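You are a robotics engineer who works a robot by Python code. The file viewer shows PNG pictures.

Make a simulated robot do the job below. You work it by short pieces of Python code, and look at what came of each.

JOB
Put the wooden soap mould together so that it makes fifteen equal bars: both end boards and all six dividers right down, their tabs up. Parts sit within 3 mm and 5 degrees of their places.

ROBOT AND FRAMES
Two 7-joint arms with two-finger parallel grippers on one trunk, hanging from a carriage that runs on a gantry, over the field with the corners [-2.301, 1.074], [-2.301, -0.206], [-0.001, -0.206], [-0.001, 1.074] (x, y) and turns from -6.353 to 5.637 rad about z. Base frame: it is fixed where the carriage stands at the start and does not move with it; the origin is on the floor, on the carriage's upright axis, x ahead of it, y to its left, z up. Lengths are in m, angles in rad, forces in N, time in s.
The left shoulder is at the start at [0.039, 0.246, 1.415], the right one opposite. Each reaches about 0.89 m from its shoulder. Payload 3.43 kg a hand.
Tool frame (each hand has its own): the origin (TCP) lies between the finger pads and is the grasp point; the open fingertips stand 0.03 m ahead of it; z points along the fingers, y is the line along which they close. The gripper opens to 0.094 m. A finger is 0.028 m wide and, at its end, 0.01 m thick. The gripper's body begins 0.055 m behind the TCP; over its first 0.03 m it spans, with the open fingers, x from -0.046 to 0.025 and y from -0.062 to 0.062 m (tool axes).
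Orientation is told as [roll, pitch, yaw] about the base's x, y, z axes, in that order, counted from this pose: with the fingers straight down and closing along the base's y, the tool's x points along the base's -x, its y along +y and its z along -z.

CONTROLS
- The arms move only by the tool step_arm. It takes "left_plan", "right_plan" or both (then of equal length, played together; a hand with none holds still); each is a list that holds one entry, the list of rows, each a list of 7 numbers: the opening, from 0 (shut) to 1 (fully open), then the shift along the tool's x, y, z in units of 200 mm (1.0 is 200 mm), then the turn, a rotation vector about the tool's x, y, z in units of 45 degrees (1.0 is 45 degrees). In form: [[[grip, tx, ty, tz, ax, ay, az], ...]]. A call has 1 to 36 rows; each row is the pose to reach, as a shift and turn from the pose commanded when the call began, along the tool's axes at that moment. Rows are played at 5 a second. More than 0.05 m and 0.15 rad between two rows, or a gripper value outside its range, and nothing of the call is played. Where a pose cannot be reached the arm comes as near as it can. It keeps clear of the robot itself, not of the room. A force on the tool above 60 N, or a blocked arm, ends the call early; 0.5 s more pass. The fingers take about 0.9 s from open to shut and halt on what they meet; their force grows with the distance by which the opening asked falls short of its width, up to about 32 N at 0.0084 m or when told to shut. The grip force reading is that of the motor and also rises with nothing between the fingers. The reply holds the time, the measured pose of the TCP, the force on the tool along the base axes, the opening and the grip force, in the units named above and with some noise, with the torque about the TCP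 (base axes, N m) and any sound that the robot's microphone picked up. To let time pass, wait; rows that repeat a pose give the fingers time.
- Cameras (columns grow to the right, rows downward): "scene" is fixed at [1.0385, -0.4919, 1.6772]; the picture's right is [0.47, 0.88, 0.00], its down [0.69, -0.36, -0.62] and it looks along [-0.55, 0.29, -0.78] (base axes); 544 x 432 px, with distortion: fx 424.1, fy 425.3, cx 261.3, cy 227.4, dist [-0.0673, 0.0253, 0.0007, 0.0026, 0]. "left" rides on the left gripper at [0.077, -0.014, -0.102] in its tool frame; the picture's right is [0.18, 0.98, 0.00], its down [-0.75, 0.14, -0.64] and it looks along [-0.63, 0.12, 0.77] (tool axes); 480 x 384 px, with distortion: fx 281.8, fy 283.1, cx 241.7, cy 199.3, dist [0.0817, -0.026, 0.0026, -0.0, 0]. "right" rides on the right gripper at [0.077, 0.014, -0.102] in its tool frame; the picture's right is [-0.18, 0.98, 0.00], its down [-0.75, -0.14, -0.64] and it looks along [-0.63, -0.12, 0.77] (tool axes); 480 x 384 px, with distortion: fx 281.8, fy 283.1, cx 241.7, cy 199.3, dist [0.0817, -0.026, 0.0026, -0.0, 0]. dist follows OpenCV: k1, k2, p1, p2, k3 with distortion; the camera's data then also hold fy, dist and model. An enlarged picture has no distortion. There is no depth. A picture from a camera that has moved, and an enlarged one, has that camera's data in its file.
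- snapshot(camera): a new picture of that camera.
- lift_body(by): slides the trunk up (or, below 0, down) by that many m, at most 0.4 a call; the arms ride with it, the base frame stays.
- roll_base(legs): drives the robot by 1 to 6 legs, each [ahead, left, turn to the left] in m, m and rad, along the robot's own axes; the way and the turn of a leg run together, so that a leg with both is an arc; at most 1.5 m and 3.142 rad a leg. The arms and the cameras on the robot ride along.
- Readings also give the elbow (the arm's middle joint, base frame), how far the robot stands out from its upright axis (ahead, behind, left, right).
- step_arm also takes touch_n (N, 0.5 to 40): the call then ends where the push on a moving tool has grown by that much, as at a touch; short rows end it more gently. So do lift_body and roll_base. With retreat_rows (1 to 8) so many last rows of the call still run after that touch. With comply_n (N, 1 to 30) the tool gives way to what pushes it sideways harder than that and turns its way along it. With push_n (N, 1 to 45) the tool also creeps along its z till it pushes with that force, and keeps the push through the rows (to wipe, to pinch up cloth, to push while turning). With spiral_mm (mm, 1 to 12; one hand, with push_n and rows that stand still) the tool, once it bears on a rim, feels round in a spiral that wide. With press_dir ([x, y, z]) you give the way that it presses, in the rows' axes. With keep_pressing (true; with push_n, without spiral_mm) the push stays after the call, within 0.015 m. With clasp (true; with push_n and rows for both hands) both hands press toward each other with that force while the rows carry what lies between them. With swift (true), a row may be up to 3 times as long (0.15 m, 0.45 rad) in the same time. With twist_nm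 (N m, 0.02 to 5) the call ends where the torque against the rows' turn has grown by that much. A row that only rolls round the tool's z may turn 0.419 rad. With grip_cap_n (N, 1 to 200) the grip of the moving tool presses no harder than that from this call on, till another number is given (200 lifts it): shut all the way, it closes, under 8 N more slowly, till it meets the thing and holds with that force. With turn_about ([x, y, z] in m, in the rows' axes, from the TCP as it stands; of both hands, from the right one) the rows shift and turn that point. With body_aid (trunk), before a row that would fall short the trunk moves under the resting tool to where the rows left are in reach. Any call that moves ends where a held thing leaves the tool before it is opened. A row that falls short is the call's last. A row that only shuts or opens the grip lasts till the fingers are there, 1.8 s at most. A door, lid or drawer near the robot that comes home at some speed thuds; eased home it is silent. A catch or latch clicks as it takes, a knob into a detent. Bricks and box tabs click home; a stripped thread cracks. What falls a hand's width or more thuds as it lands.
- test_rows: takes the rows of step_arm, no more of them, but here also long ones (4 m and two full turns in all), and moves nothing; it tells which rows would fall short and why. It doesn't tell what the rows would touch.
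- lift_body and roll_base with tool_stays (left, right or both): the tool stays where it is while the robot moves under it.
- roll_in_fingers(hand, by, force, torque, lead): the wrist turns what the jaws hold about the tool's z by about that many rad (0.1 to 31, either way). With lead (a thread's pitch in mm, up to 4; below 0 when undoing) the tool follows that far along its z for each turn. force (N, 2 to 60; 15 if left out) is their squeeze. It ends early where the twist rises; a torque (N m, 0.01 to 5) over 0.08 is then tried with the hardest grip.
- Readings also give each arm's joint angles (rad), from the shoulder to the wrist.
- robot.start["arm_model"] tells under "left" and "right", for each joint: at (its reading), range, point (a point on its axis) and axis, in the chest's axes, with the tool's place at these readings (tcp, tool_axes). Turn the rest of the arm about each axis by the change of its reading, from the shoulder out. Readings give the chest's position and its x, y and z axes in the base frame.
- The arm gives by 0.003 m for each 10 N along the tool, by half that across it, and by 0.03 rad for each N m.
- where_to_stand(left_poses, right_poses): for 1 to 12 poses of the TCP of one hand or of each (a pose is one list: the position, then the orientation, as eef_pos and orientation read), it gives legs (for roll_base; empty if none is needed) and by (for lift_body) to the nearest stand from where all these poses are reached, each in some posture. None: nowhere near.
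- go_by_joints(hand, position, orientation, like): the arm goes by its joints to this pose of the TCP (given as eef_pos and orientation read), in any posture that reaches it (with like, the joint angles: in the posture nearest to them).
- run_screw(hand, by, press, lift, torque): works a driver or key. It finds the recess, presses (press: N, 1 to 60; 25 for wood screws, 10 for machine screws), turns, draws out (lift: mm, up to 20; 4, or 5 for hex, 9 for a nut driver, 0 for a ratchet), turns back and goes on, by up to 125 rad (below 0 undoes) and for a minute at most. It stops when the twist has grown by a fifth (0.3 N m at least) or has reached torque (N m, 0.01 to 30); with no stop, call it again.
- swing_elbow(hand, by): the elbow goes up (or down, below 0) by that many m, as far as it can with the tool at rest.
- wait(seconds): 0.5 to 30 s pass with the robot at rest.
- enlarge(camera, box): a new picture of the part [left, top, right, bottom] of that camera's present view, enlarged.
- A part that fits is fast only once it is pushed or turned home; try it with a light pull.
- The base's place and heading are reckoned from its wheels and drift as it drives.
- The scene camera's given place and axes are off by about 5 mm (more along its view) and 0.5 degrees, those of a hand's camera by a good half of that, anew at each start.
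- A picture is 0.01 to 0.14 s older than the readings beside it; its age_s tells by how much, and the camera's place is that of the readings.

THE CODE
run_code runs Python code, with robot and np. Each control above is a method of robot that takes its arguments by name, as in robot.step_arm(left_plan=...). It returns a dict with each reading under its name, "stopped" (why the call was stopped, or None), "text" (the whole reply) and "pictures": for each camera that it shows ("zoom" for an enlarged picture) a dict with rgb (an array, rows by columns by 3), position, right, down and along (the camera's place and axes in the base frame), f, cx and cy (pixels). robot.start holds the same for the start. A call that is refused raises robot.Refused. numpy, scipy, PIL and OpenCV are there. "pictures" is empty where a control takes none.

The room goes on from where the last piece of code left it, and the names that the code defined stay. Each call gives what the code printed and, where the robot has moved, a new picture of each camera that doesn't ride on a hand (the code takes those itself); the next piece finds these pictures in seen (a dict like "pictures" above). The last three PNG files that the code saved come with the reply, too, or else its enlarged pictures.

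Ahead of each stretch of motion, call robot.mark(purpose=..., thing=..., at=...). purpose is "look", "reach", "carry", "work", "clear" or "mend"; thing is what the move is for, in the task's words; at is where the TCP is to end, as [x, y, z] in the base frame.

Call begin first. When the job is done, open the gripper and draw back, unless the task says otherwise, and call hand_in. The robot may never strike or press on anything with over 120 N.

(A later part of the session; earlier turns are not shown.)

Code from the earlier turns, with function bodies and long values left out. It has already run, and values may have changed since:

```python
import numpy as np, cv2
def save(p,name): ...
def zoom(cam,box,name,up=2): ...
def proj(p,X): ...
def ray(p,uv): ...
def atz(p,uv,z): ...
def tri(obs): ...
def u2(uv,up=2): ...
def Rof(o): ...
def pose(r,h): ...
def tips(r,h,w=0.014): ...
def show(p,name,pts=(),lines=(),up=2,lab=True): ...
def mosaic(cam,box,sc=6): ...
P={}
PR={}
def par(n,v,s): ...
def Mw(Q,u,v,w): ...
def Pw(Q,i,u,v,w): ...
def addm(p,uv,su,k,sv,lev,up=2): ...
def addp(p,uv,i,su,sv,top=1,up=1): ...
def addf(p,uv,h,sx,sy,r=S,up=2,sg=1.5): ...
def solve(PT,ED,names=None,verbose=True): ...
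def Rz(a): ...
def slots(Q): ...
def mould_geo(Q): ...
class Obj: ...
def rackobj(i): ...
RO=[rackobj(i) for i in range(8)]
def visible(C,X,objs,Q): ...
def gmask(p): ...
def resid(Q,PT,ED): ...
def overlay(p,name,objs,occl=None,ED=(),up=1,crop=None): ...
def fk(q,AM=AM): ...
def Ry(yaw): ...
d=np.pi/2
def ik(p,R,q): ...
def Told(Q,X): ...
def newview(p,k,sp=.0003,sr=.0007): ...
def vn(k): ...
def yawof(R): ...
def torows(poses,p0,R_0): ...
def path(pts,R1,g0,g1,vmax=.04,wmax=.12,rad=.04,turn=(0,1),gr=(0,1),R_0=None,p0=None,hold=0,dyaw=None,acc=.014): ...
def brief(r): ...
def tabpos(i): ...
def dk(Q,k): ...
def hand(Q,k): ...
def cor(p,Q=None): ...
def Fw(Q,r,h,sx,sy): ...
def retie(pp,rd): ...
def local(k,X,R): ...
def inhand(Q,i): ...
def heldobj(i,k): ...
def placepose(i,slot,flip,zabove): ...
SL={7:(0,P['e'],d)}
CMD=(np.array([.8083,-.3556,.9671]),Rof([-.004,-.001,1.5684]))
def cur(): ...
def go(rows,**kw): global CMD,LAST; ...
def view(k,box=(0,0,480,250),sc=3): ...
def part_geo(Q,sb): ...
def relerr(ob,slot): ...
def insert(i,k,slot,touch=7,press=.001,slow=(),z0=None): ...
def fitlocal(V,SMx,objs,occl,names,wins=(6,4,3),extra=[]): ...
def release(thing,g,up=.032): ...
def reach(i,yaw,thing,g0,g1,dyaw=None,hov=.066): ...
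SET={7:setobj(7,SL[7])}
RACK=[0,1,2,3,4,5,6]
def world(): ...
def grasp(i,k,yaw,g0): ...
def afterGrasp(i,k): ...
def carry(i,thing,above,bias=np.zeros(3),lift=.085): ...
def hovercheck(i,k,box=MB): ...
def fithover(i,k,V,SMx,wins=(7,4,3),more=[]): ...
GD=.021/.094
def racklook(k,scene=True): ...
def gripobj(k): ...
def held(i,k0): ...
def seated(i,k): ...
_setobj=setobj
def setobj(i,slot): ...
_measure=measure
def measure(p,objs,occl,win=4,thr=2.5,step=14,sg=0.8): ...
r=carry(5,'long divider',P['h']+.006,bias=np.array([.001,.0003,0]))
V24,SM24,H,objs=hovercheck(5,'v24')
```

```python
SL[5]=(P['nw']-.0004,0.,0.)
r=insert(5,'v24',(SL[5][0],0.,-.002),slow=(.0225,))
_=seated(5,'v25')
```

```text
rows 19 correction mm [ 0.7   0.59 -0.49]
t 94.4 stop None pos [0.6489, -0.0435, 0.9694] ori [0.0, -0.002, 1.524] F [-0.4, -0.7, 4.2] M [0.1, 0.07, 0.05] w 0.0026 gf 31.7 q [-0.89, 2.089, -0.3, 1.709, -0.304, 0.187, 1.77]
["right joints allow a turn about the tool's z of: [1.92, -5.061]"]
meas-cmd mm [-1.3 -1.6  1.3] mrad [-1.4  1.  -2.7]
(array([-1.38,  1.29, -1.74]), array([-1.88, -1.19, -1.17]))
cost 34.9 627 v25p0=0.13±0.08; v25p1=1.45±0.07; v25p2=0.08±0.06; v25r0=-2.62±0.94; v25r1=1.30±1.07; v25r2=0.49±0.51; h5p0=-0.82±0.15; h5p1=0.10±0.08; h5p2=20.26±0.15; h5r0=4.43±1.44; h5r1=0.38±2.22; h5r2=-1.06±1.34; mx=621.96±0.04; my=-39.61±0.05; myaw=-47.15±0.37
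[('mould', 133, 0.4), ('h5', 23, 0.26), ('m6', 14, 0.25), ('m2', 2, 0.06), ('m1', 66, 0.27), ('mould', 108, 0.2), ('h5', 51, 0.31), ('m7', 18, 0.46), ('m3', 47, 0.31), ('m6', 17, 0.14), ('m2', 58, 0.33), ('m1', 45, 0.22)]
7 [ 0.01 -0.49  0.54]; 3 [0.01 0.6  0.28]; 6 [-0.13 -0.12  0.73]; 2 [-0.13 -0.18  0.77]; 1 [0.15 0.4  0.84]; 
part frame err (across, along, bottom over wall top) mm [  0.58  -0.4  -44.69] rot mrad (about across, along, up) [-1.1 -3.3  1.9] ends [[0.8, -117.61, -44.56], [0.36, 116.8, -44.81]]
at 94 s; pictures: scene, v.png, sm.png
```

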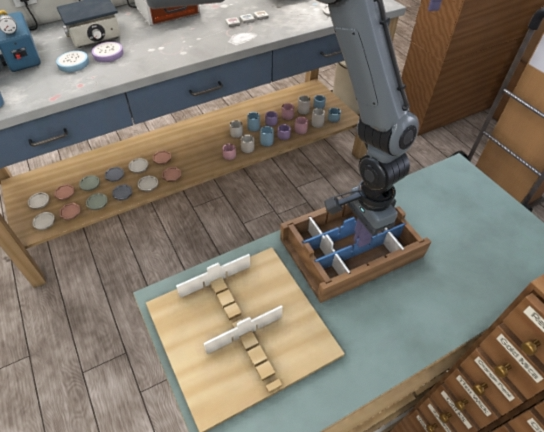

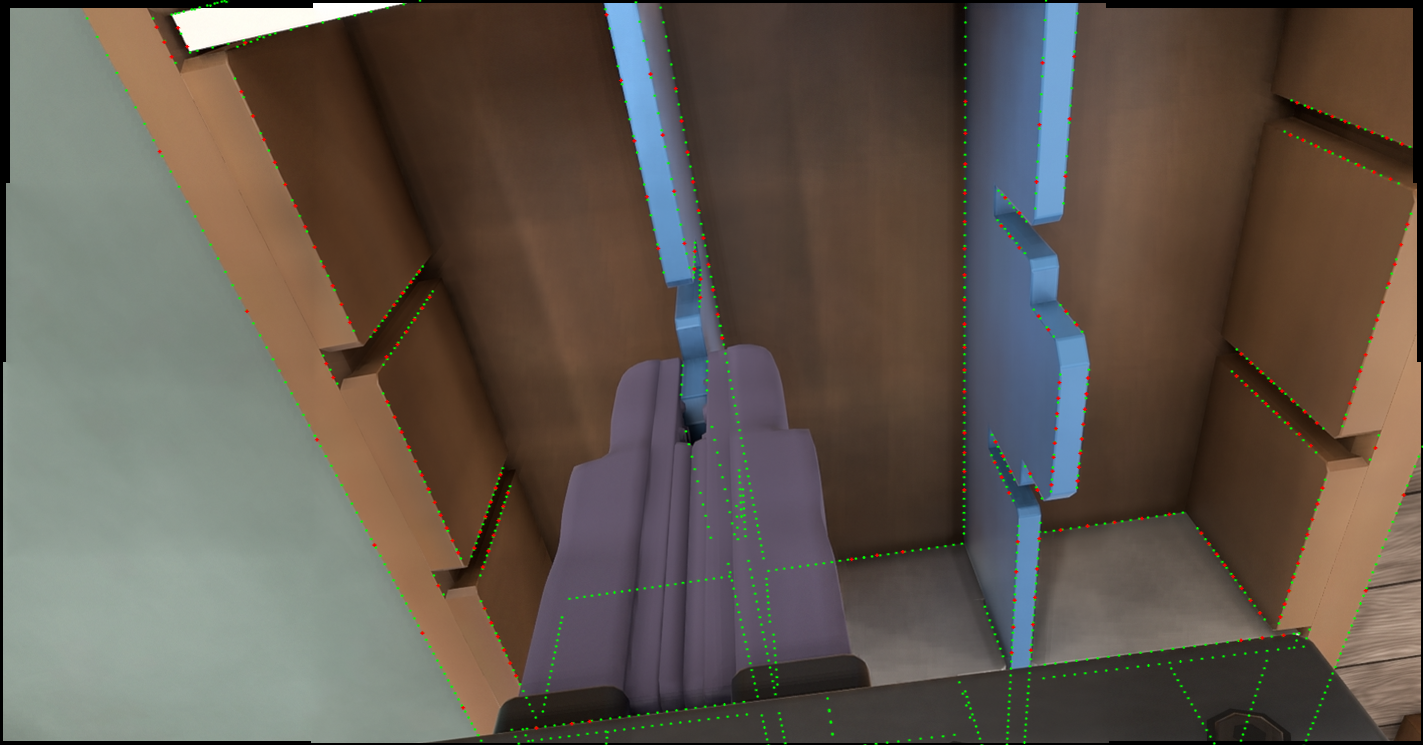

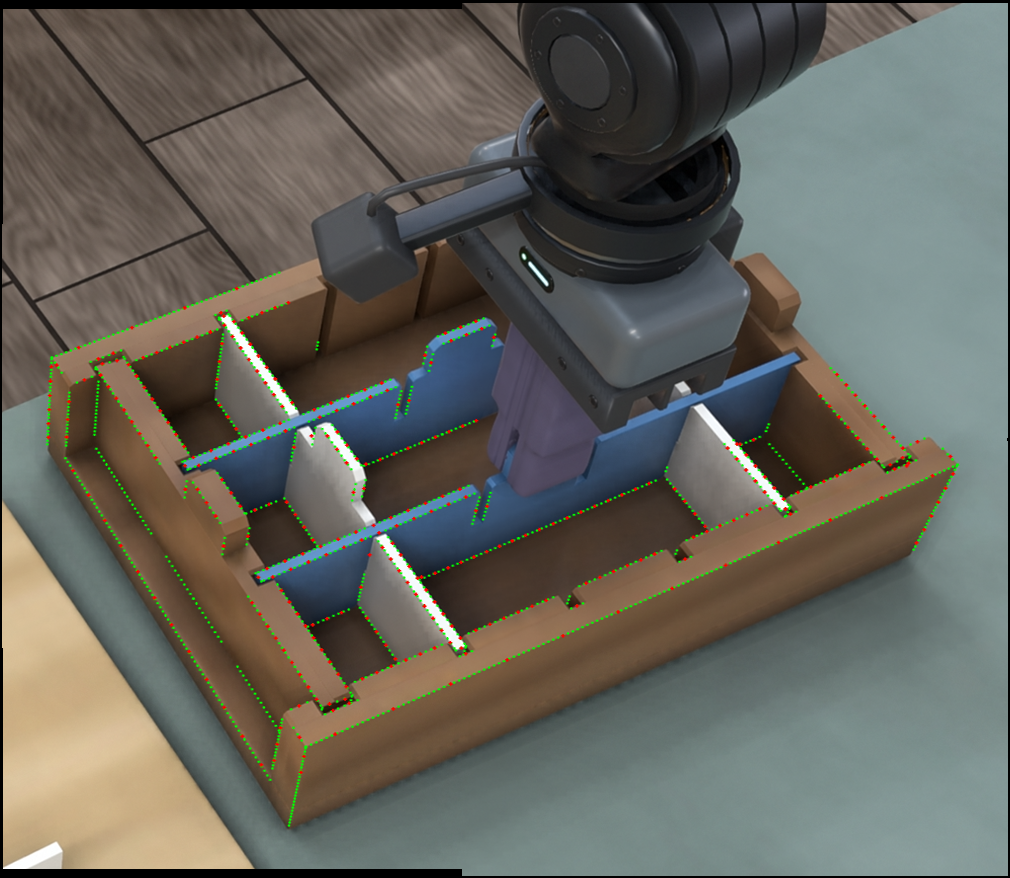

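```python
release('long divider',GD)
SET[5]=setobj(5,SL[5])
reach(4,d,'divider',GD,GD)
V26,SM26=racklook('v26')
```

```text
t 96.5 stop None pos [0.6486, -0.0416, 0.9997] ori [0.0, -0.002, 1.524] F [-0.3, -0.3, 0.7] M [0.02, -0.03, 0.04] w 0.0209 gf 0.1 q [-0.744, 2.121, -0.4, 1.77, -0.328, 0.208, 1.773]
["right joints allow a turn about the tool's z of: [1.396, -5.061]"]
meas-cmd mm [-1.6  0.3 -0.4] mrad [-1.4  1.  -2.7]
12 every row is in reach
t 99.4 stop None pos [0.6987, -0.3562, 1.0057] ori [0.003, 0.005, 1.569] F [0.3, -0.4, 0.6] M [-0.02, -0.01, 0.01] w 0.0209 gf 0.1 q [-0.396, 1.957, -1.459, 1.564, 0.307, 0.365, 1.424]
["right joints allow a turn about the tool's z of: [1.745, -4.712]"]
meas-cmd mm [-2.9 -0.7  1.5] mrad [-5.  3. -3.]
(array([-0.17, -0.24, -1.53]), array([ 0.13,  1.29, -2.24]))
cost 21.6 n 133
v26p0=0.93±0.09; v26p1=1.69±0.21; v26p2=-0.93±0.18; v26r0=0.89±1.71; v26r1=1.11±1.04; v26r2=-1.08±0.59
mould [ 0.6219 -0.0396 -0.0471]
7 [ 0.02 -0.14  0.73] [ 2.1 -2.9 -1.8]
3 [0.02 0.57 0.17] [-1.5 -1.   0.5]
6 [0.   0.05 0.41] [ 3.2 -0.3 -0.5]
2 [-0.01  0.05  0.37] [ 3.2 -0.8 -1.3]
1 [0.01 0.56 0.35] [ 3.  -1.1 -0.3]
5 [ 0.04  0.51 -0.37] [ 2.3 -0.4 -0.4]
at 99 s; pictures: scene, v.png, sm.png
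```

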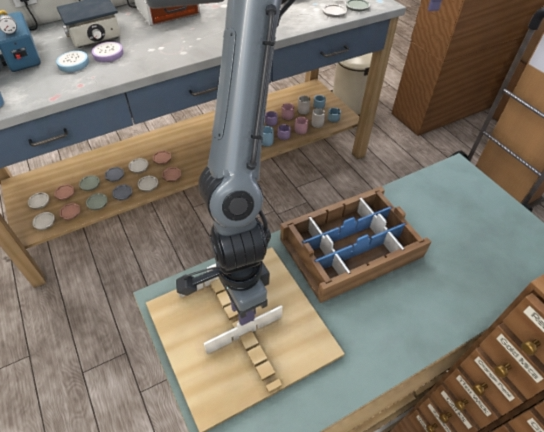

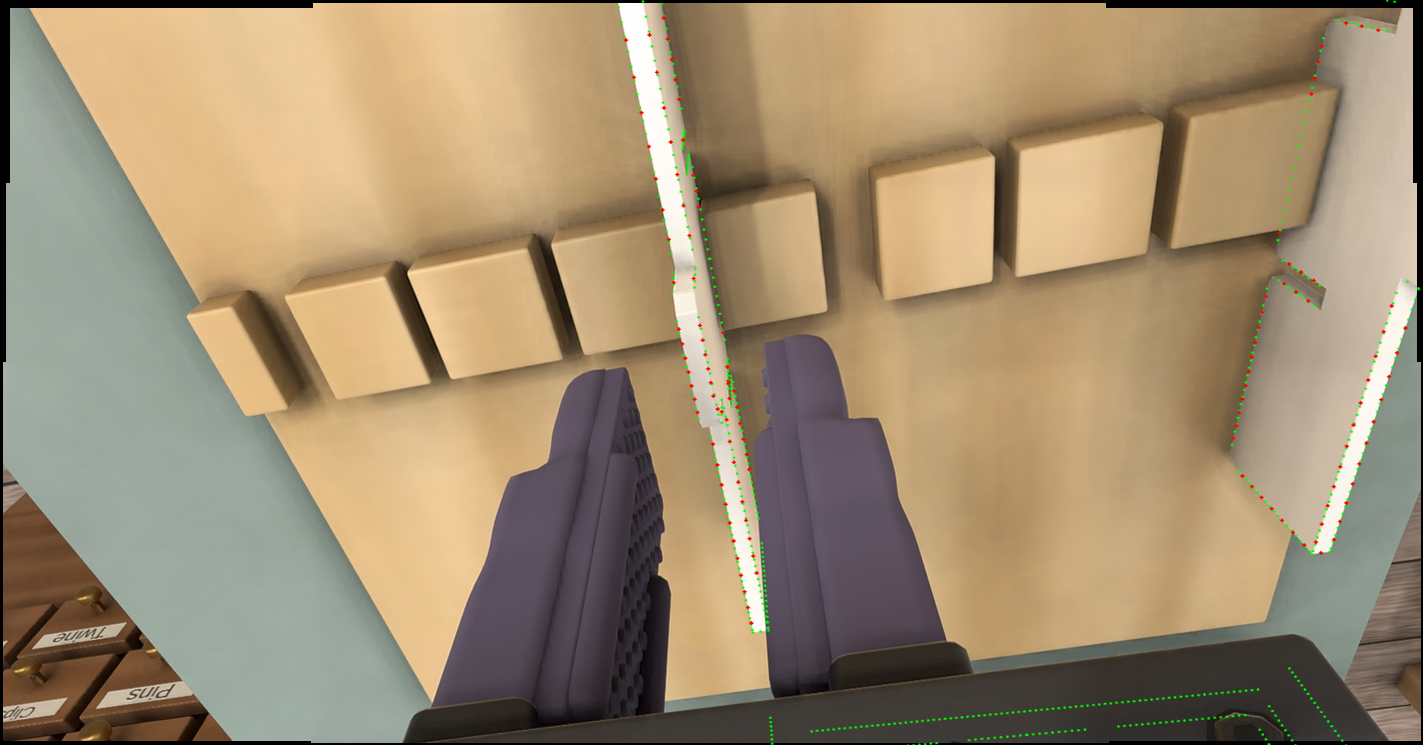

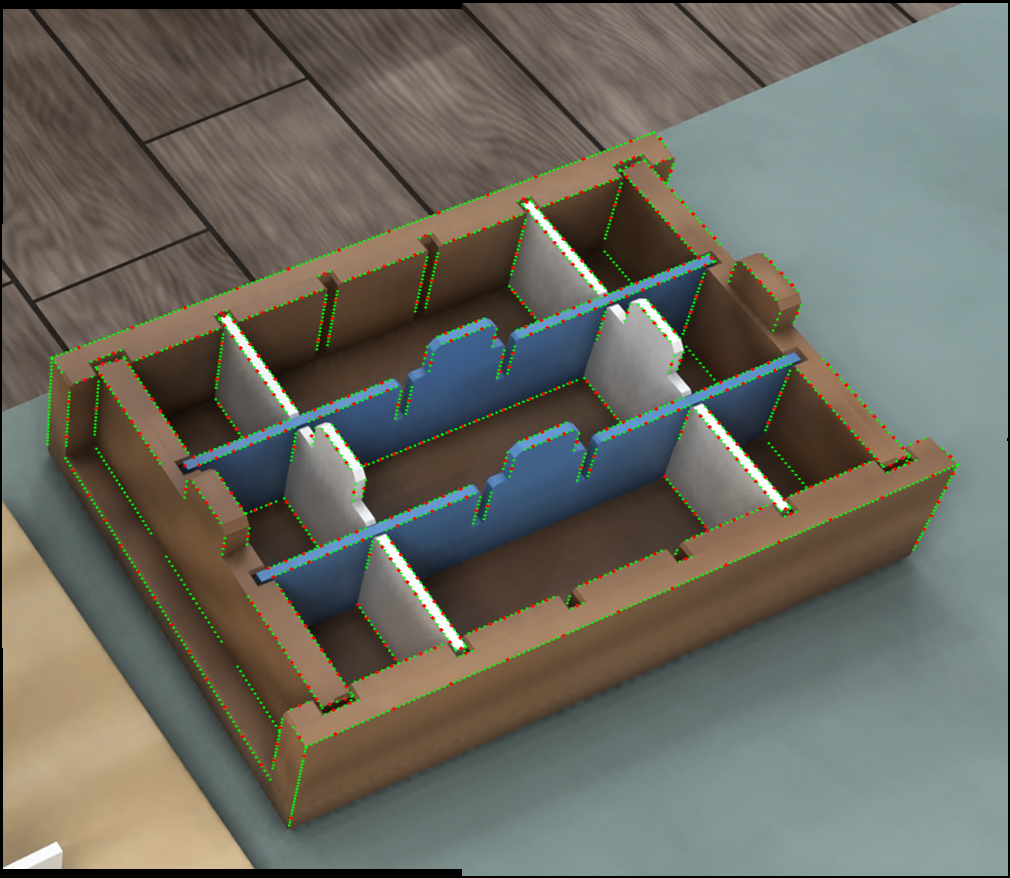

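```python
def afterGrasp2(i,k,kprev):
    V=view(k,(100,0,480,250));RACK.remove(i)
    for a,b in zip(vn(k),vn(kprev)): P[a]=P[b]
    held(i,k);P[f'h{i}r0']=.002
    for n in vn(f'h{i}'): PR[n]=(P[n],{'p0':.001,'p1':.0003,'p2':.001}.get(n[-2:],.005))
    overlay(V,'g.png',[heldobj(i,k)])
r=grasp(4,'v26',d,GD)
assert .001<r['right_gripper_width']<.0048
afterGrasp2(4,'v27','v26')
SL[4]=(-.0002,.5*P['s'],d)
r=carry(4,'divider',P['h']+.006,bias=np.array([.001,.0005,0]))
V28,SM28,H,objs=hovercheck(4,'v28')
E=fithover(4,'v28',V28,SM28)
```

```text
shift [  0.5  -1.3 -37.8]
t 101.7 stop None pos [0.7007, -0.3555, 0.9682] ori [-0.011, 0.0, 1.567] F [2.4, -0.1, 0.2] M [-0.01, -0.1, 0.03] w 0.003 gf 32.4 q [-0.394, 1.857, -1.421, 1.496, 0.267, 0.326, 1.4]
["right joints allow a turn about the tool's z of: [1.745, -4.538]"]
meas-cmd mm [-1.5  1.3  1.8] mrad [-1.6 -8.4 -7.4]
(array([-2.28, -1.46, -1.95]), array([ 1.36, -0.04, -0.06]))
in hand from rack [ 1.68  0.19 21.07] [-10.7   0.9  -5.9]
21 every row is in reach
t 106.0 stop None pos [0.6202, -0.0175, 1.0215] ori [0.005, 0.002, 3.089] F [0.9, 0.4, -0.7] M [0.01, 0.01, 0.0] w 0.0029 gf 31.9 q [-0.782, 2.302, -0.424, 1.868, -0.201, 0.202, 0.374]
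["right joints allow a turn about the tool's z of: [2.967, -3.491]"]
meas-cmd mm [-2.  -1.5  0.5] mrad [-3.1 -2.7 -5.5]
(array([-0.2 , -0.97, -2.42]), array([ 2.76, -0.04, -0.42]))
cost 78.1 861 v28p0=-0.50±0.11; v28p1=1.19±0.15; v28p2=-1.24±0.12; v28r0=1.33±0.90; v28r1=-0.52±1.08; v28r2=0.43±0.59; h4p0=0.09±0.17; h4p1=0.17±0.07; h4p2=20.64±0.21; h4r0=2.14±1.24; h4r1=-2.29±2.32; h4r2=-1.83±1.13; mx=621.96±0.03; my=-39.57±0.05; myaw=-47.00±0.33
[('mould', 65, 0.19), ('h4', 31, 0.32), ('m7', 65, 0.39), ('m3', 6, 1.57), ('m6', 41, 0.21), ('m2', 12, 1.43), ('m1', 75, 0.29), ('m5', 56, 0.62), ('mould', 133, 0.2), ('h4', 64, 0.32), ('m7', 30, 0.55), ('m3', 47, 0.31), ('m6', 30, 0.15), ('m2', 44, 0.43), ('m1', 60, 0.26), ('m5', 51, 0.57)]
7 [0.22 0.02 0.62]; 3 [-0.09  0.37 -0.17]; 6 [-0.16 -0.15  0.76]; 2 [ 0.2   1.18 -0.83]; 1 [0.14 0.33 0.63]; 5 [ 0.3   0.59 -0.1 ]; 
part frame err (across, along, bottom over wall top) mm [-0.17  3.01  5.74] rot mrad (about across, along, up) [-0.2  1.5 -3.3] ends [[-0.45, -80.28, 5.75], [0.11, 86.3, 5.72]]
at 106 s; pictures: scene, g.png, v.png, sm.png
```

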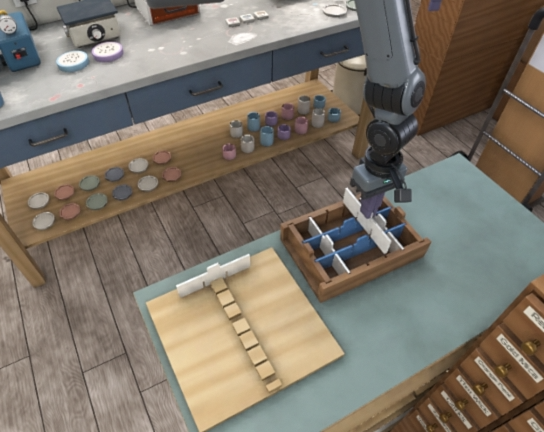

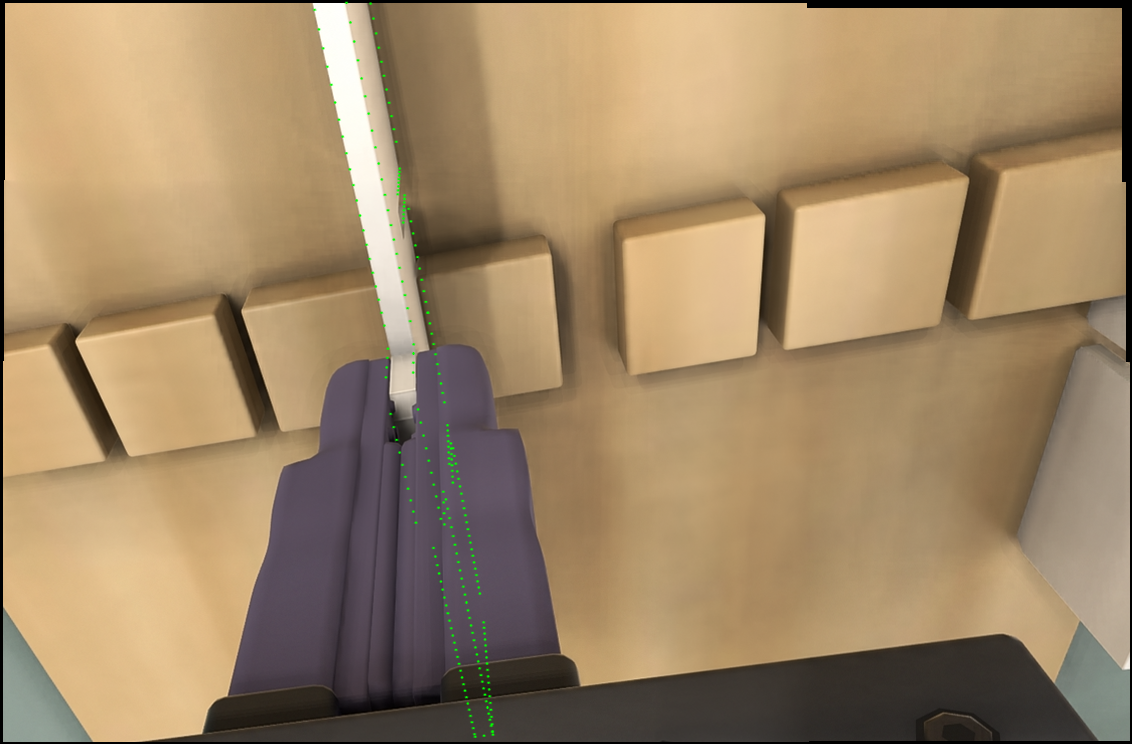

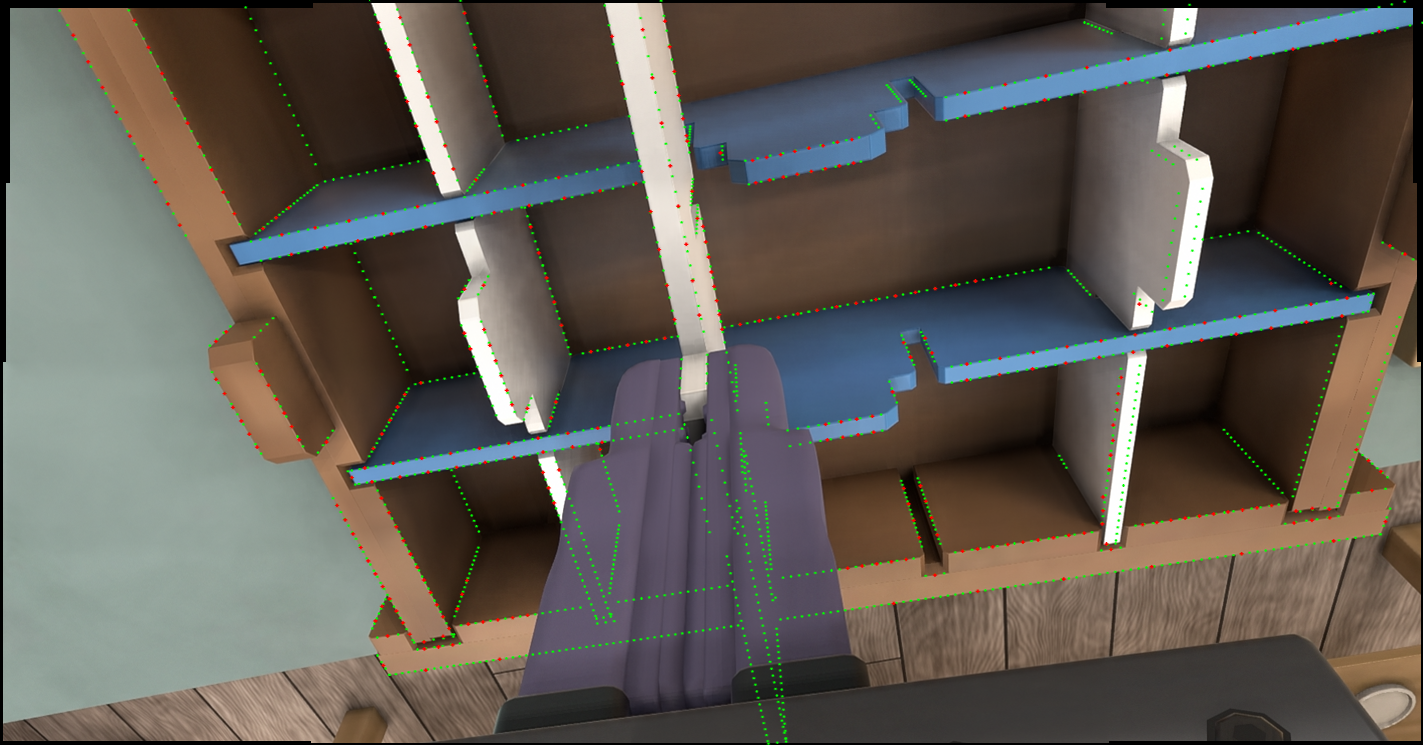

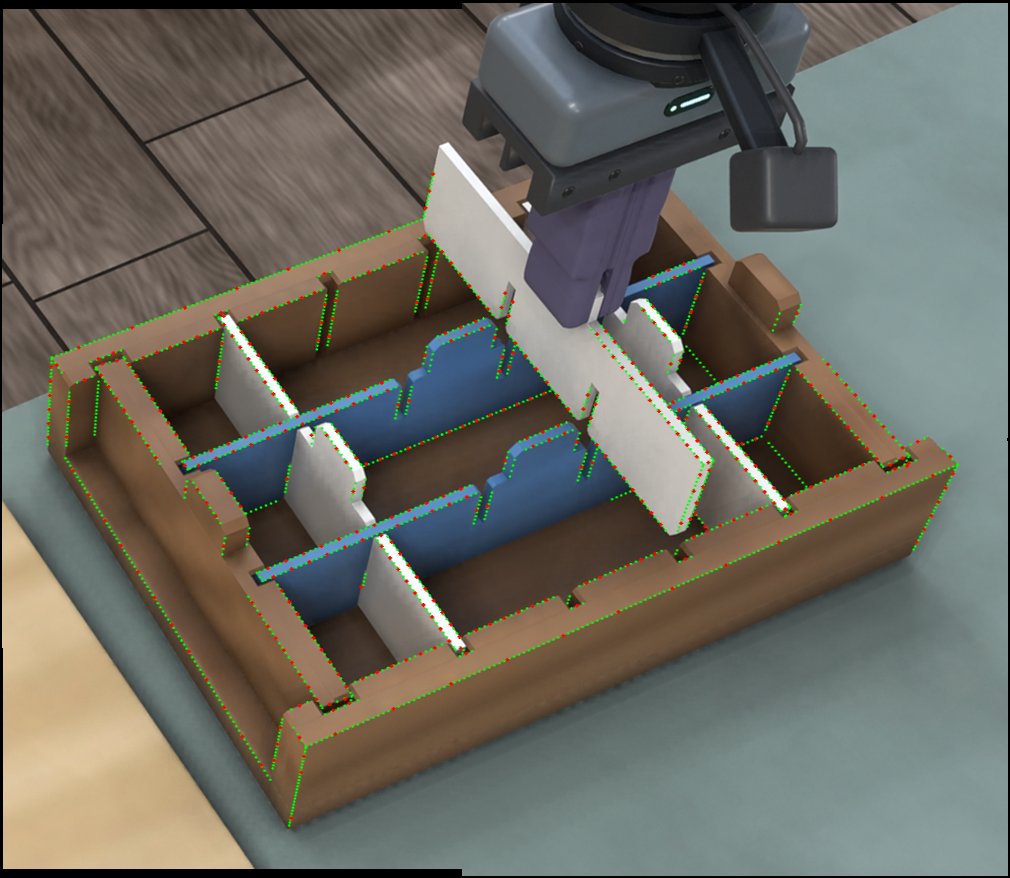

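```python
for n in vn('m2')+vn('m3'): P[n]=0.
P['m2p2']=P['m3p2']=.0004;P['m3p1']=.0004
E=fithover(4,'v28',V28,SM28,wins=(4,3))
e,rv=relerr(heldobj(4,'v28'),SL[4]);assert abs(e[1]-.003)<.0005 and abs(e[0])<.0006
r=insert(4,'v28',(-.0003,.5*P['s']+.0002,d-.001),slow=(.0225,))
_=seated(4,'v29')
```

```text
cost 55.6 978 v28p0=-0.34±0.10; v28p1=1.42±0.14; v28p2=-1.34±0.11; v28r0=0.37±0.84; v28r1=1.10±0.91; v28r2=1.23±0.55; h4p0=-0.20±0.15; h4p1=0.14±0.07; h4p2=20.87±0.20; h4r0=2.20±1.24; h4r1=-1.77±2.28; h4r2=-1.57±1.13; mx=621.96±0.03; my=-39.56±0.05; myaw=-47.08±0.33
[('mould', 69, 0.22), ('h4', 31, 0.29), ('m7', 65, 0.37), ('m3', 30, 0.63), ('m6', 41, 0.17), ('m2', 49, 0.2), ('m1', 77, 0.28), ('m5', 71, 0.33), ('mould', 133, 0.2), ('h4', 64, 0.32), ('m7', 30, 0.52), ('m3', 47, 0.3), ('m6', 30, 0.13), ('m2', 59, 0.36), ('m1', 61, 0.24), ('m5', 70, 0.26)]
7 [0.24 0.07 0.54]; 3 [0.17 0.79 0.56]; 6 [-0.02 -0.04  0.46]; 2 [-0.1  -0.23  0.54]; 1 [0.14 0.33 0.65]; 5 [ 0.52 -0.14  0.33]; 
part frame err (across, along, bottom over wall top) mm [0.02 3.23 5.4 ] rot mrad (about across, along, up) [ 0.9  2.5 -2.7] ends [[-0.21, -80.06, 5.33], [0.25, 86.53, 5.48]]
part frame err (across, along, bottom over wall top) mm [0.02 3.23 5.4 ] rot mrad (about across, along, up) [ 0.9  2.5 -2.7] ends [[-0.21, -80.06, 5.33], [0.25, 86.53, 5.48]]
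rows 18 correction mm [ 3.06 -0.15 -0.5 ]
t 109.8 stop None pos [0.6237, -0.0167, 0.9709] ori [0.005, 0.0, 3.091] F [-0.9, -0.4, 2.7] M [-0.04, 0.05, 0.03] w 0.0029 gf 32.3 q [-0.979, 2.236, -0.288, 1.763, -0.192, 0.164, 0.358]
["right joints allow a turn about the tool's z of: [2.967, -3.491]"]
meas-cmd mm [-1.5 -0.6  1.6] mrad [-5.5  0.3 -5.2]
(array([-0.24, -1.71, -2.07]), array([ 3.38,  0.25, -2.23]))
cost 71.6 819 v29p0=-0.52±0.08; v29p1=0.56±0.11; v29p2=-0.87±0.12; v29r0=0.47±1.04; v29r1=1.41±1.01; v29r2=0.11±0.60; h4p0=-0.28±0.18; h4p1=0.10±0.07; h4p2=20.95±0.17; h4r0=1.54±1.33; h4r1=-0.89±2.32; h4r2=-1.47±1.41; mx=621.97±0.03; my=-39.55±0.05; myaw=-47.22±0.35
[('mould', 26, 0.2), ('h4', 26, 0.31), ('m7', 60, 0.57), ('m3', 2, 0.08), ('m6', 52, 0.43), ('m2', 48, 0.44), ('m1', 63, 0.36), ('m5', 78, 0.7), ('mould', 126, 0.22), ('h4', 32, 0.12), ('m7', 21, 0.53), ('m3', 47, 0.31), ('m6', 25, 0.12), ('m2', 58, 0.36), ('m1', 40, 0.17), ('m5', 64, 0.43)]
7 [ 0.51  0.58 -0.07]; 3 [-0.04  0.4  -0.14]; 6 [-0.1  -0.09  0.65]; 2 [-0.08 -0.21  0.53]; 1 [0.09 0.3  0.54]; 5 [ 0.36 -0.31  0.37]; 
part frame err (across, along, bottom over wall top) mm [  0.11   0.13 -44.79] rot mrad (about across, along, up) [ 2.3  3.1 -1.8] ends [[-0.04, -83.17, -44.99], [0.26, 83.42, -44.6]]
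at 110 s; pictures: scene, v.png, sm.png
```

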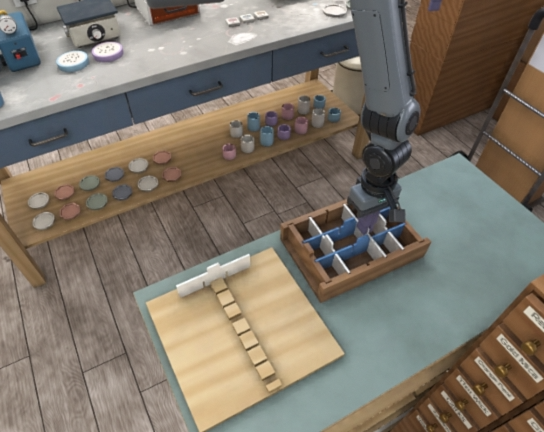

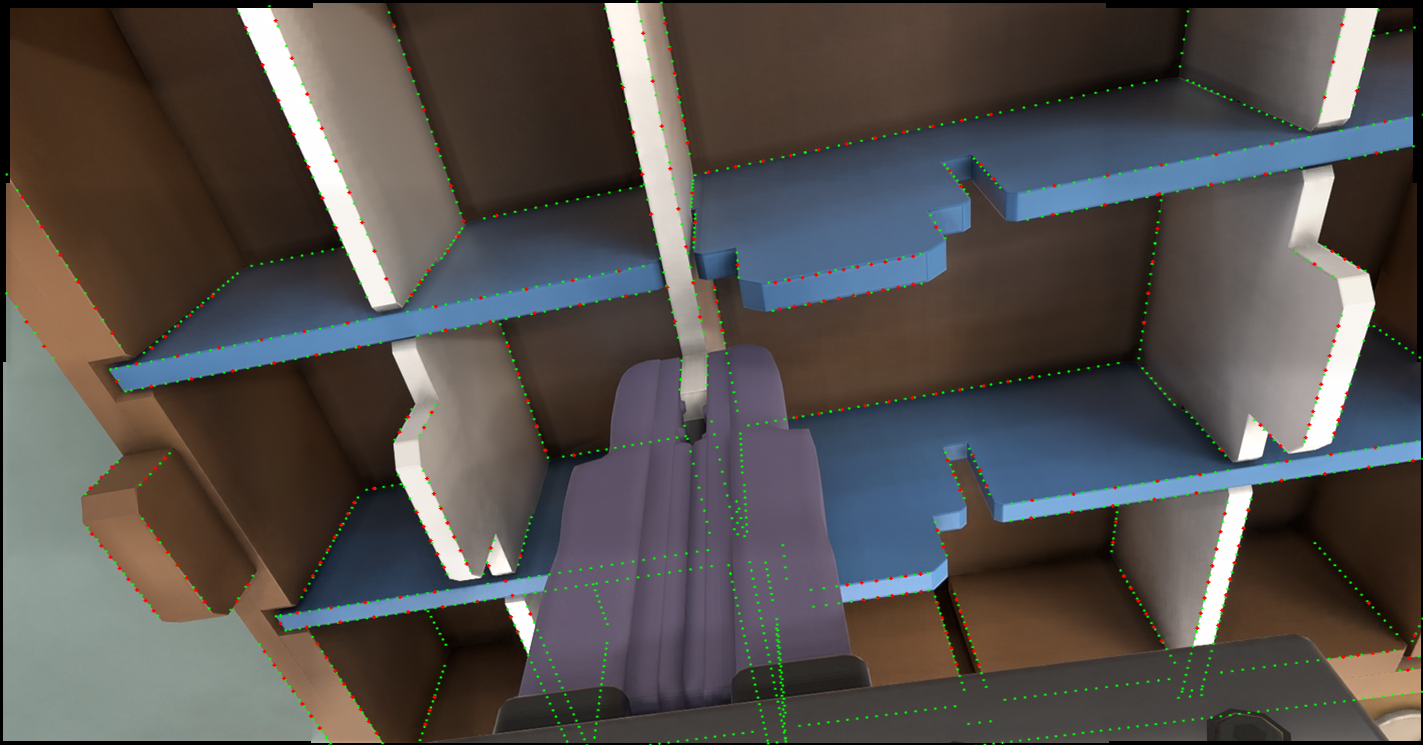

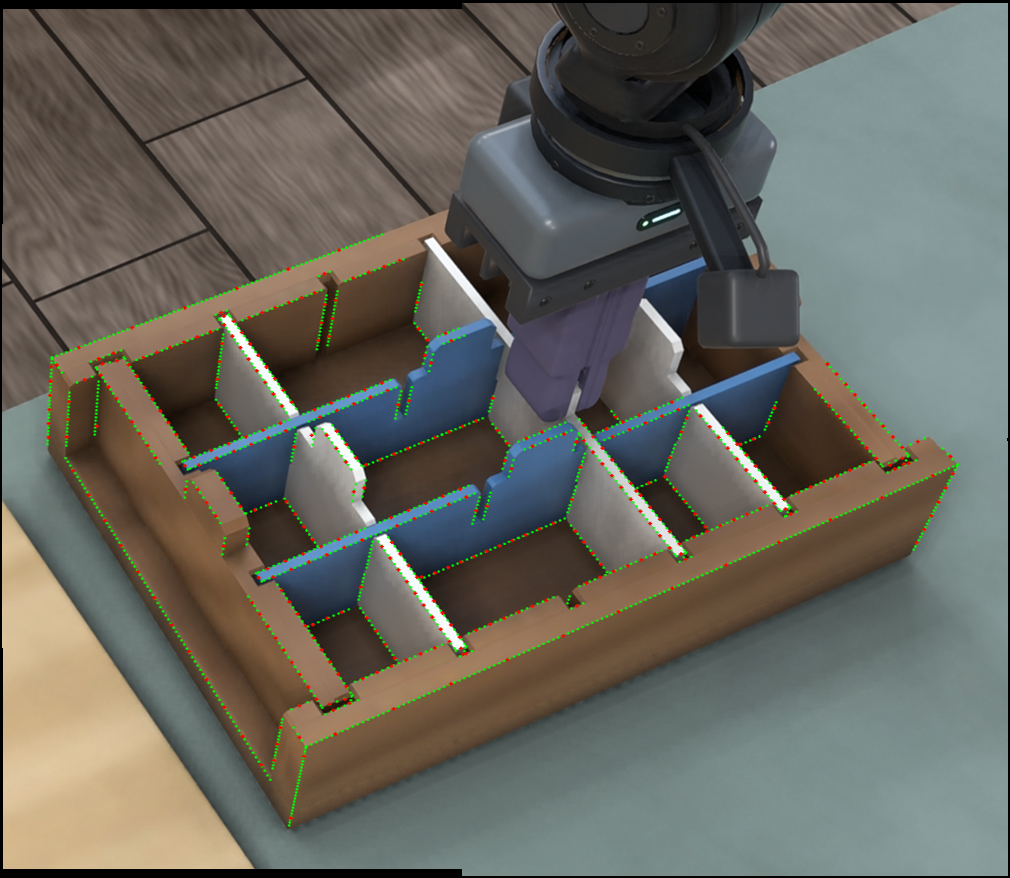

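```python
release('divider',GD)
SET[4]=setobj(4,SL[4])
CMD=(CMD[0]+np.array([-.002,0,0]),CMD[1])
reach(0,d,'divider',GD,GD)
V30,SM30=racklook('v30')
```

```text
t 111.5 stop None pos [0.6243, -0.0159, 1.0021] ori [0.005, 0.0, 3.091] F [0.0, 0.2, 0.1] M [0.0, 0.01, 0.04] w 0.0207 gf 0.2 q [-0.852, 2.274, -0.379, 1.824, -0.197, 0.194, 0.363]
["right joints allow a turn about the tool's z of: [3.142, -3.491]"]
meas-cmd mm [-0.9  0.2  0.8] mrad [-5.5  0.3 -5.2]
17 every row is in reach
t 115.2 stop None pos [0.5612, -0.3575, 1.0054] ori [-0.003, 0.004, 1.566] F [0.2, -0.4, -1.2] M [-0.02, 0.01, 0.01] w 0.0207 gf 0.0 q [-0.26, 2.04, -1.655, 2.016, 0.332, 0.03, 1.241]
["right joints allow a turn about the tool's z of: [1.92, -4.363]"]
meas-cmd mm [-0.6 -1.8  1.2] mrad [-4. -3. -6.]
(array([-1.82,  1.52, -1.37]), array([ 0.82, -0.71, -1.99]))
cost 12.8 n 75
v30p0=-0.05±0.17; v30p1=1.23±0.56; v30p2=2.73±1.12; v30r0=0.99±2.91; v30r1=2.17±1.28; v30r2=0.60±0.79
mould [ 0.622  -0.0396 -0.0471]
7 [ 0.   -0.18  0.76] [ 3.3 -2.5 -0.8]
3 [0.02 0.59 0.19] [-1.4 -0.8  0.5]
6 [0.   0.05 0.41] [ 3.3 -0.1 -0.4]
2 [-0.01  0.03  0.41] [ 3.2 -1.1 -1.3]
1 [0.   0.33 0.38] [ 1.1 -0.6  0.9]
5 [-0.01 -0.01 -0.02] [1.1 2.1 1.8]
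4 [-0.    0.12  0.68] [ 2.5 -0.9 -1. ]
at 115 s; pictures: scene, v.png, sm.png
```

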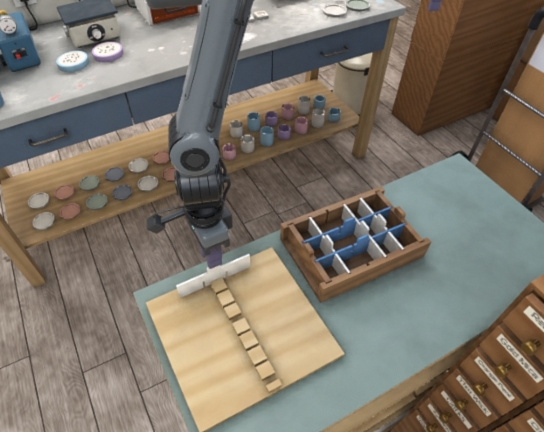

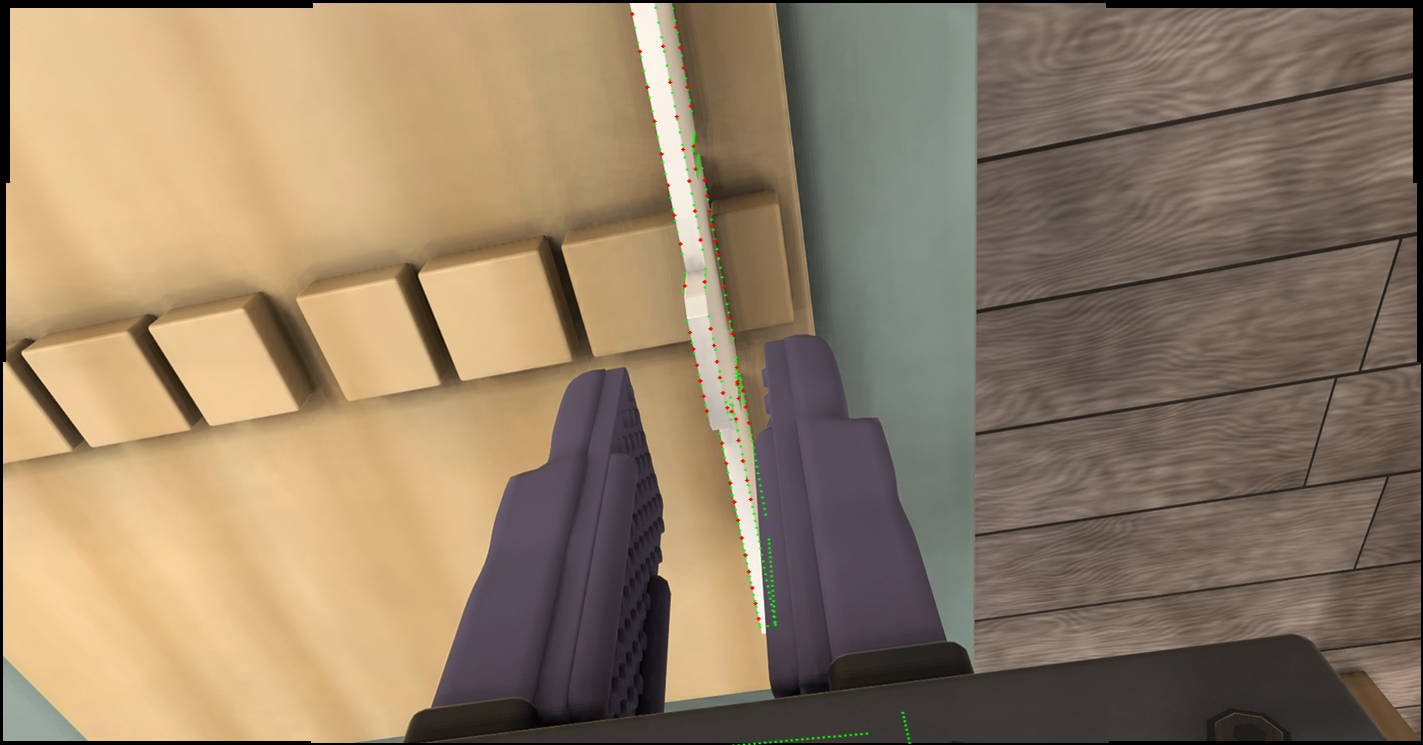

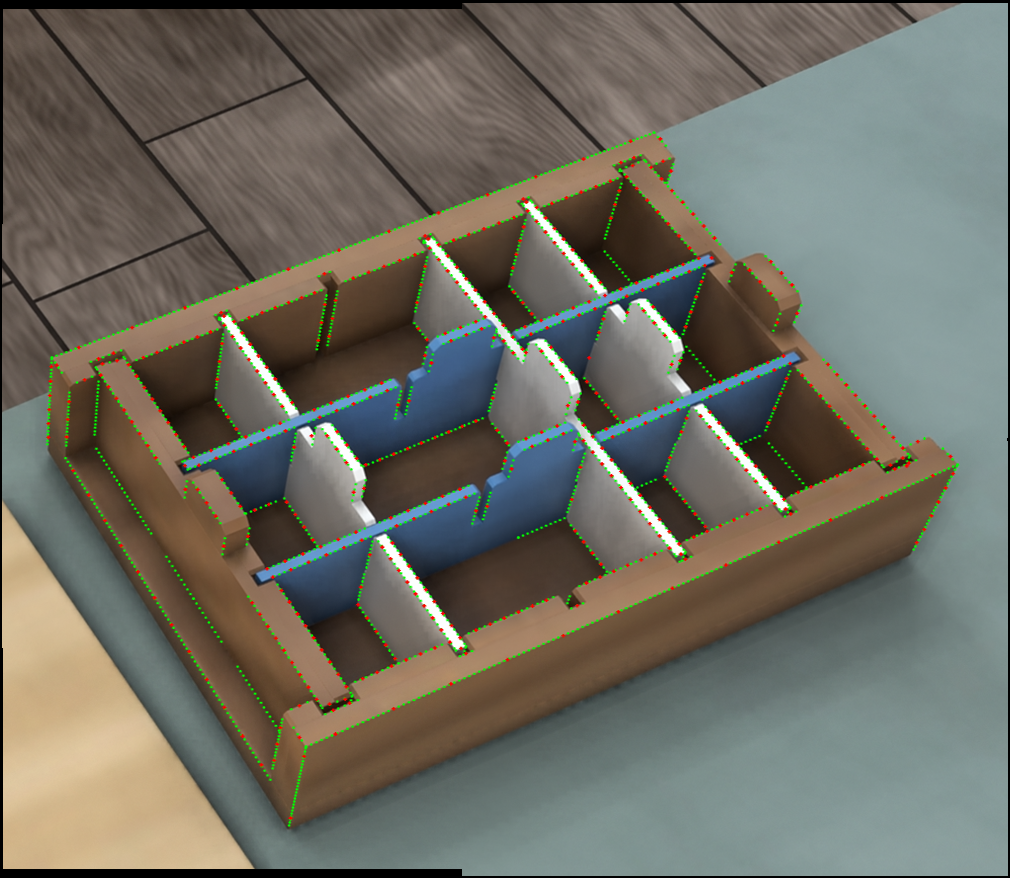

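```python
PR['v30p2']=(-.0009,.0002);P['v30p2']=-.0009;PR['v30p1']=(.0012,.0005)
fitlocal(V30,None,[RO[0]],world(),vn('v30'),wins=(4,3))
r=grasp(0,'v30',d,GD)
assert .001<r['right_gripper_width']<.0048
afterGrasp2(0,'v31','v30')
P['h0p0']*=.4;P['h0r2']=-.001;PR['h0p0']=(P['h0p0'],.001);PR['h0r2']=(-.001,.005)
SL[0]=(-.0003,-.5*P['s'],d)
r=carry(0,'divider',P['h']+.006,bias=np.array([.0003,.0003,0]))
V32,SM32,H,objs=hovercheck(0,'v32')
Pset={n:P[n] for j in SET for n in vn(f'm{j}')}
E=fithover(0,'v32',V32,SM32)
P.update(Pset)
E=fithover(0,'v32',V32,SM32,wins=(4,3))
```

```text
cost 19.3 n 76
v30p0=0.35±0.09; v30p1=1.92±0.34; v30p2=-0.78±0.20; v30r0=2.51±2.78; v30r1=3.90±1.12; v30r2=0.47±0.80
shift [ -0.1  -1.  -37.8]
t 117.5 stop None pos [0.5613, -0.3562, 0.9675] ori [-0.001, 0.002, 1.574] F [1.0, -0.4, 0.0] M [0.01, 0.0, -0.01] w 0.0029 gf 32.0 q [-0.25, 1.932, -1.628, 1.939, 0.3, -0.005, 1.239]
["right joints allow a turn about the tool's z of: [1.745, -4.363]"]
meas-cmd mm [-0.4  0.5  1.1] mrad [-1.5  1.4 -0.9]
(array([-0.04,  0.04, -0.14]), array([ 0.63, -0.96, -0.41]))
in hand from rack [ 1.4  -0.18 20.53] [0.8 0.5 2.1]
20 every row is in reach
t 121.7 stop None pos [0.62, -0.0626, 1.0216] ori [0.005, 0.006, 3.085] F [0.0, 0.4, -0.2] M [0.02, 0.0, 0.0] w 0.0029 gf 31.6 q [-0.681, 2.25, -0.564, 1.925, -0.185, 0.159, 0.29]
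["right joints allow a turn about the tool's z of: [2.967, -3.491]"]
meas-cmd mm [-0.3 -0.5  1.2] mrad [-3.3 -6.4 -8.5]
(array([ 0.28,  0.11, -2.13]), array([-0.88,  1.38, -2.19]))
cost 71.1 1051 v32p0=-0.01±0.10; v32p1=0.64±0.12; v32p2=-1.69±0.10; v32r0=-2.00±0.73; v32r1=2.30±0.94; v32r2=-0.15±0.48; h0p0=0.18±0.17; h0p1=0.07±0.07; h0p2=21.06±0.22; h0r0=1.56±1.23; h0r1=-3.12±2.46; h0r2=-0.26±1.23; mx=621.97±0.03; my=-39.54±0.05; myaw=-47.25±0.34
[('mould', 67, 0.25), ('h0', 32, 0.27), ('m7', 51, 0.58), ('m3', 48, 0.49), ('m6', 71, 0.16), ('m2', 55, 0.49), ('m1', 63, 0.27), ('m5', 71, 0.43), ('m4', 49, 0.16), ('mould', 119, 0.23), ('h0', 61, 0.39), ('m7', 32, 0.48), ('m3', 47, 0.32), ('m6', 32, 0.36), ('m2', 59, 0.39), ('m1', 37, 0.28), ('m5', 69, 0.31), ('m4', 31, 0.1)]
7 [0.26 0.3  0.28]; 3 [0.17 0.68 0.49]; 6 [-0.06 -0.03  0.51]; 2 [-0.24 -0.17  0.56]; 1 [0.05 0.18 0.52]; 5 [ 0.28 -0.34  0.35]; 4 [0.11 0.31 0.42]; 
part frame err (across, along, bottom over wall top) mm [-0.03  0.32  4.97] rot mrad (about across, along, up) [-0.7  5.6 -9.3] ends [[-0.8, -82.97, 5.03], [0.74, 83.61, 4.91]]
cost 69.8 1058 v32p0=0.01±0.10; v32p1=0.66±0.12; v32p2=-1.70±0.10; v32r0=-2.04±0.73; v32r1=2.54±0.94; v32r2=-0.08±0.48; h0p0=0.16±0.17; h0p1=0.08±0.07; h0p2=21.06±0.22; h0r0=1.62±1.22; h0r1=-3.18±2.39; h0r2=-0.39±1.15; mx=621.97±0.03; my=-39.54±0.05; myaw=-47.24±0.34
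[('mould', 67, 0.25), ('h0', 32, 0.28), ('m7', 51, 0.43), ('m3', 48, 0.48), ('m6', 71, 0.16), ('m2', 55, 0.49), ('m1', 64, 0.22), ('m5', 73, 0.44), ('m4', 49, 0.16), ('mould', 119, 0.23), ('h0', 62, 0.39), ('m7', 32, 0.49), ('m3', 47, 0.32), ('m6', 32, 0.36), ('m2', 59, 0.39), ('m1', 39, 0.27), ('m5', 72, 0.38), ('m4', 29, 0.1)]
7 [0.24 0.24 0.36]; 3 [0.17 0.67 0.48]; 6 [-0.06 -0.02  0.5 ]; 2 [-0.23 -0.15  0.54]; 1 [0.06 0.18 0.52]; 5 [ 0.27 -0.35  0.37]; 4 [0.12 0.31 0.41]; 
part frame err (across, along, bottom over wall top) mm [-0.02  0.35  4.96] rot mrad (about across, along, up) [-0.4  5.6 -9.1] ends [[-0.78, -82.94, 4.99], [0.73, 83.64, 4.92]]
at 122 s; pictures: scene, g.png, v.png, sm.png
```

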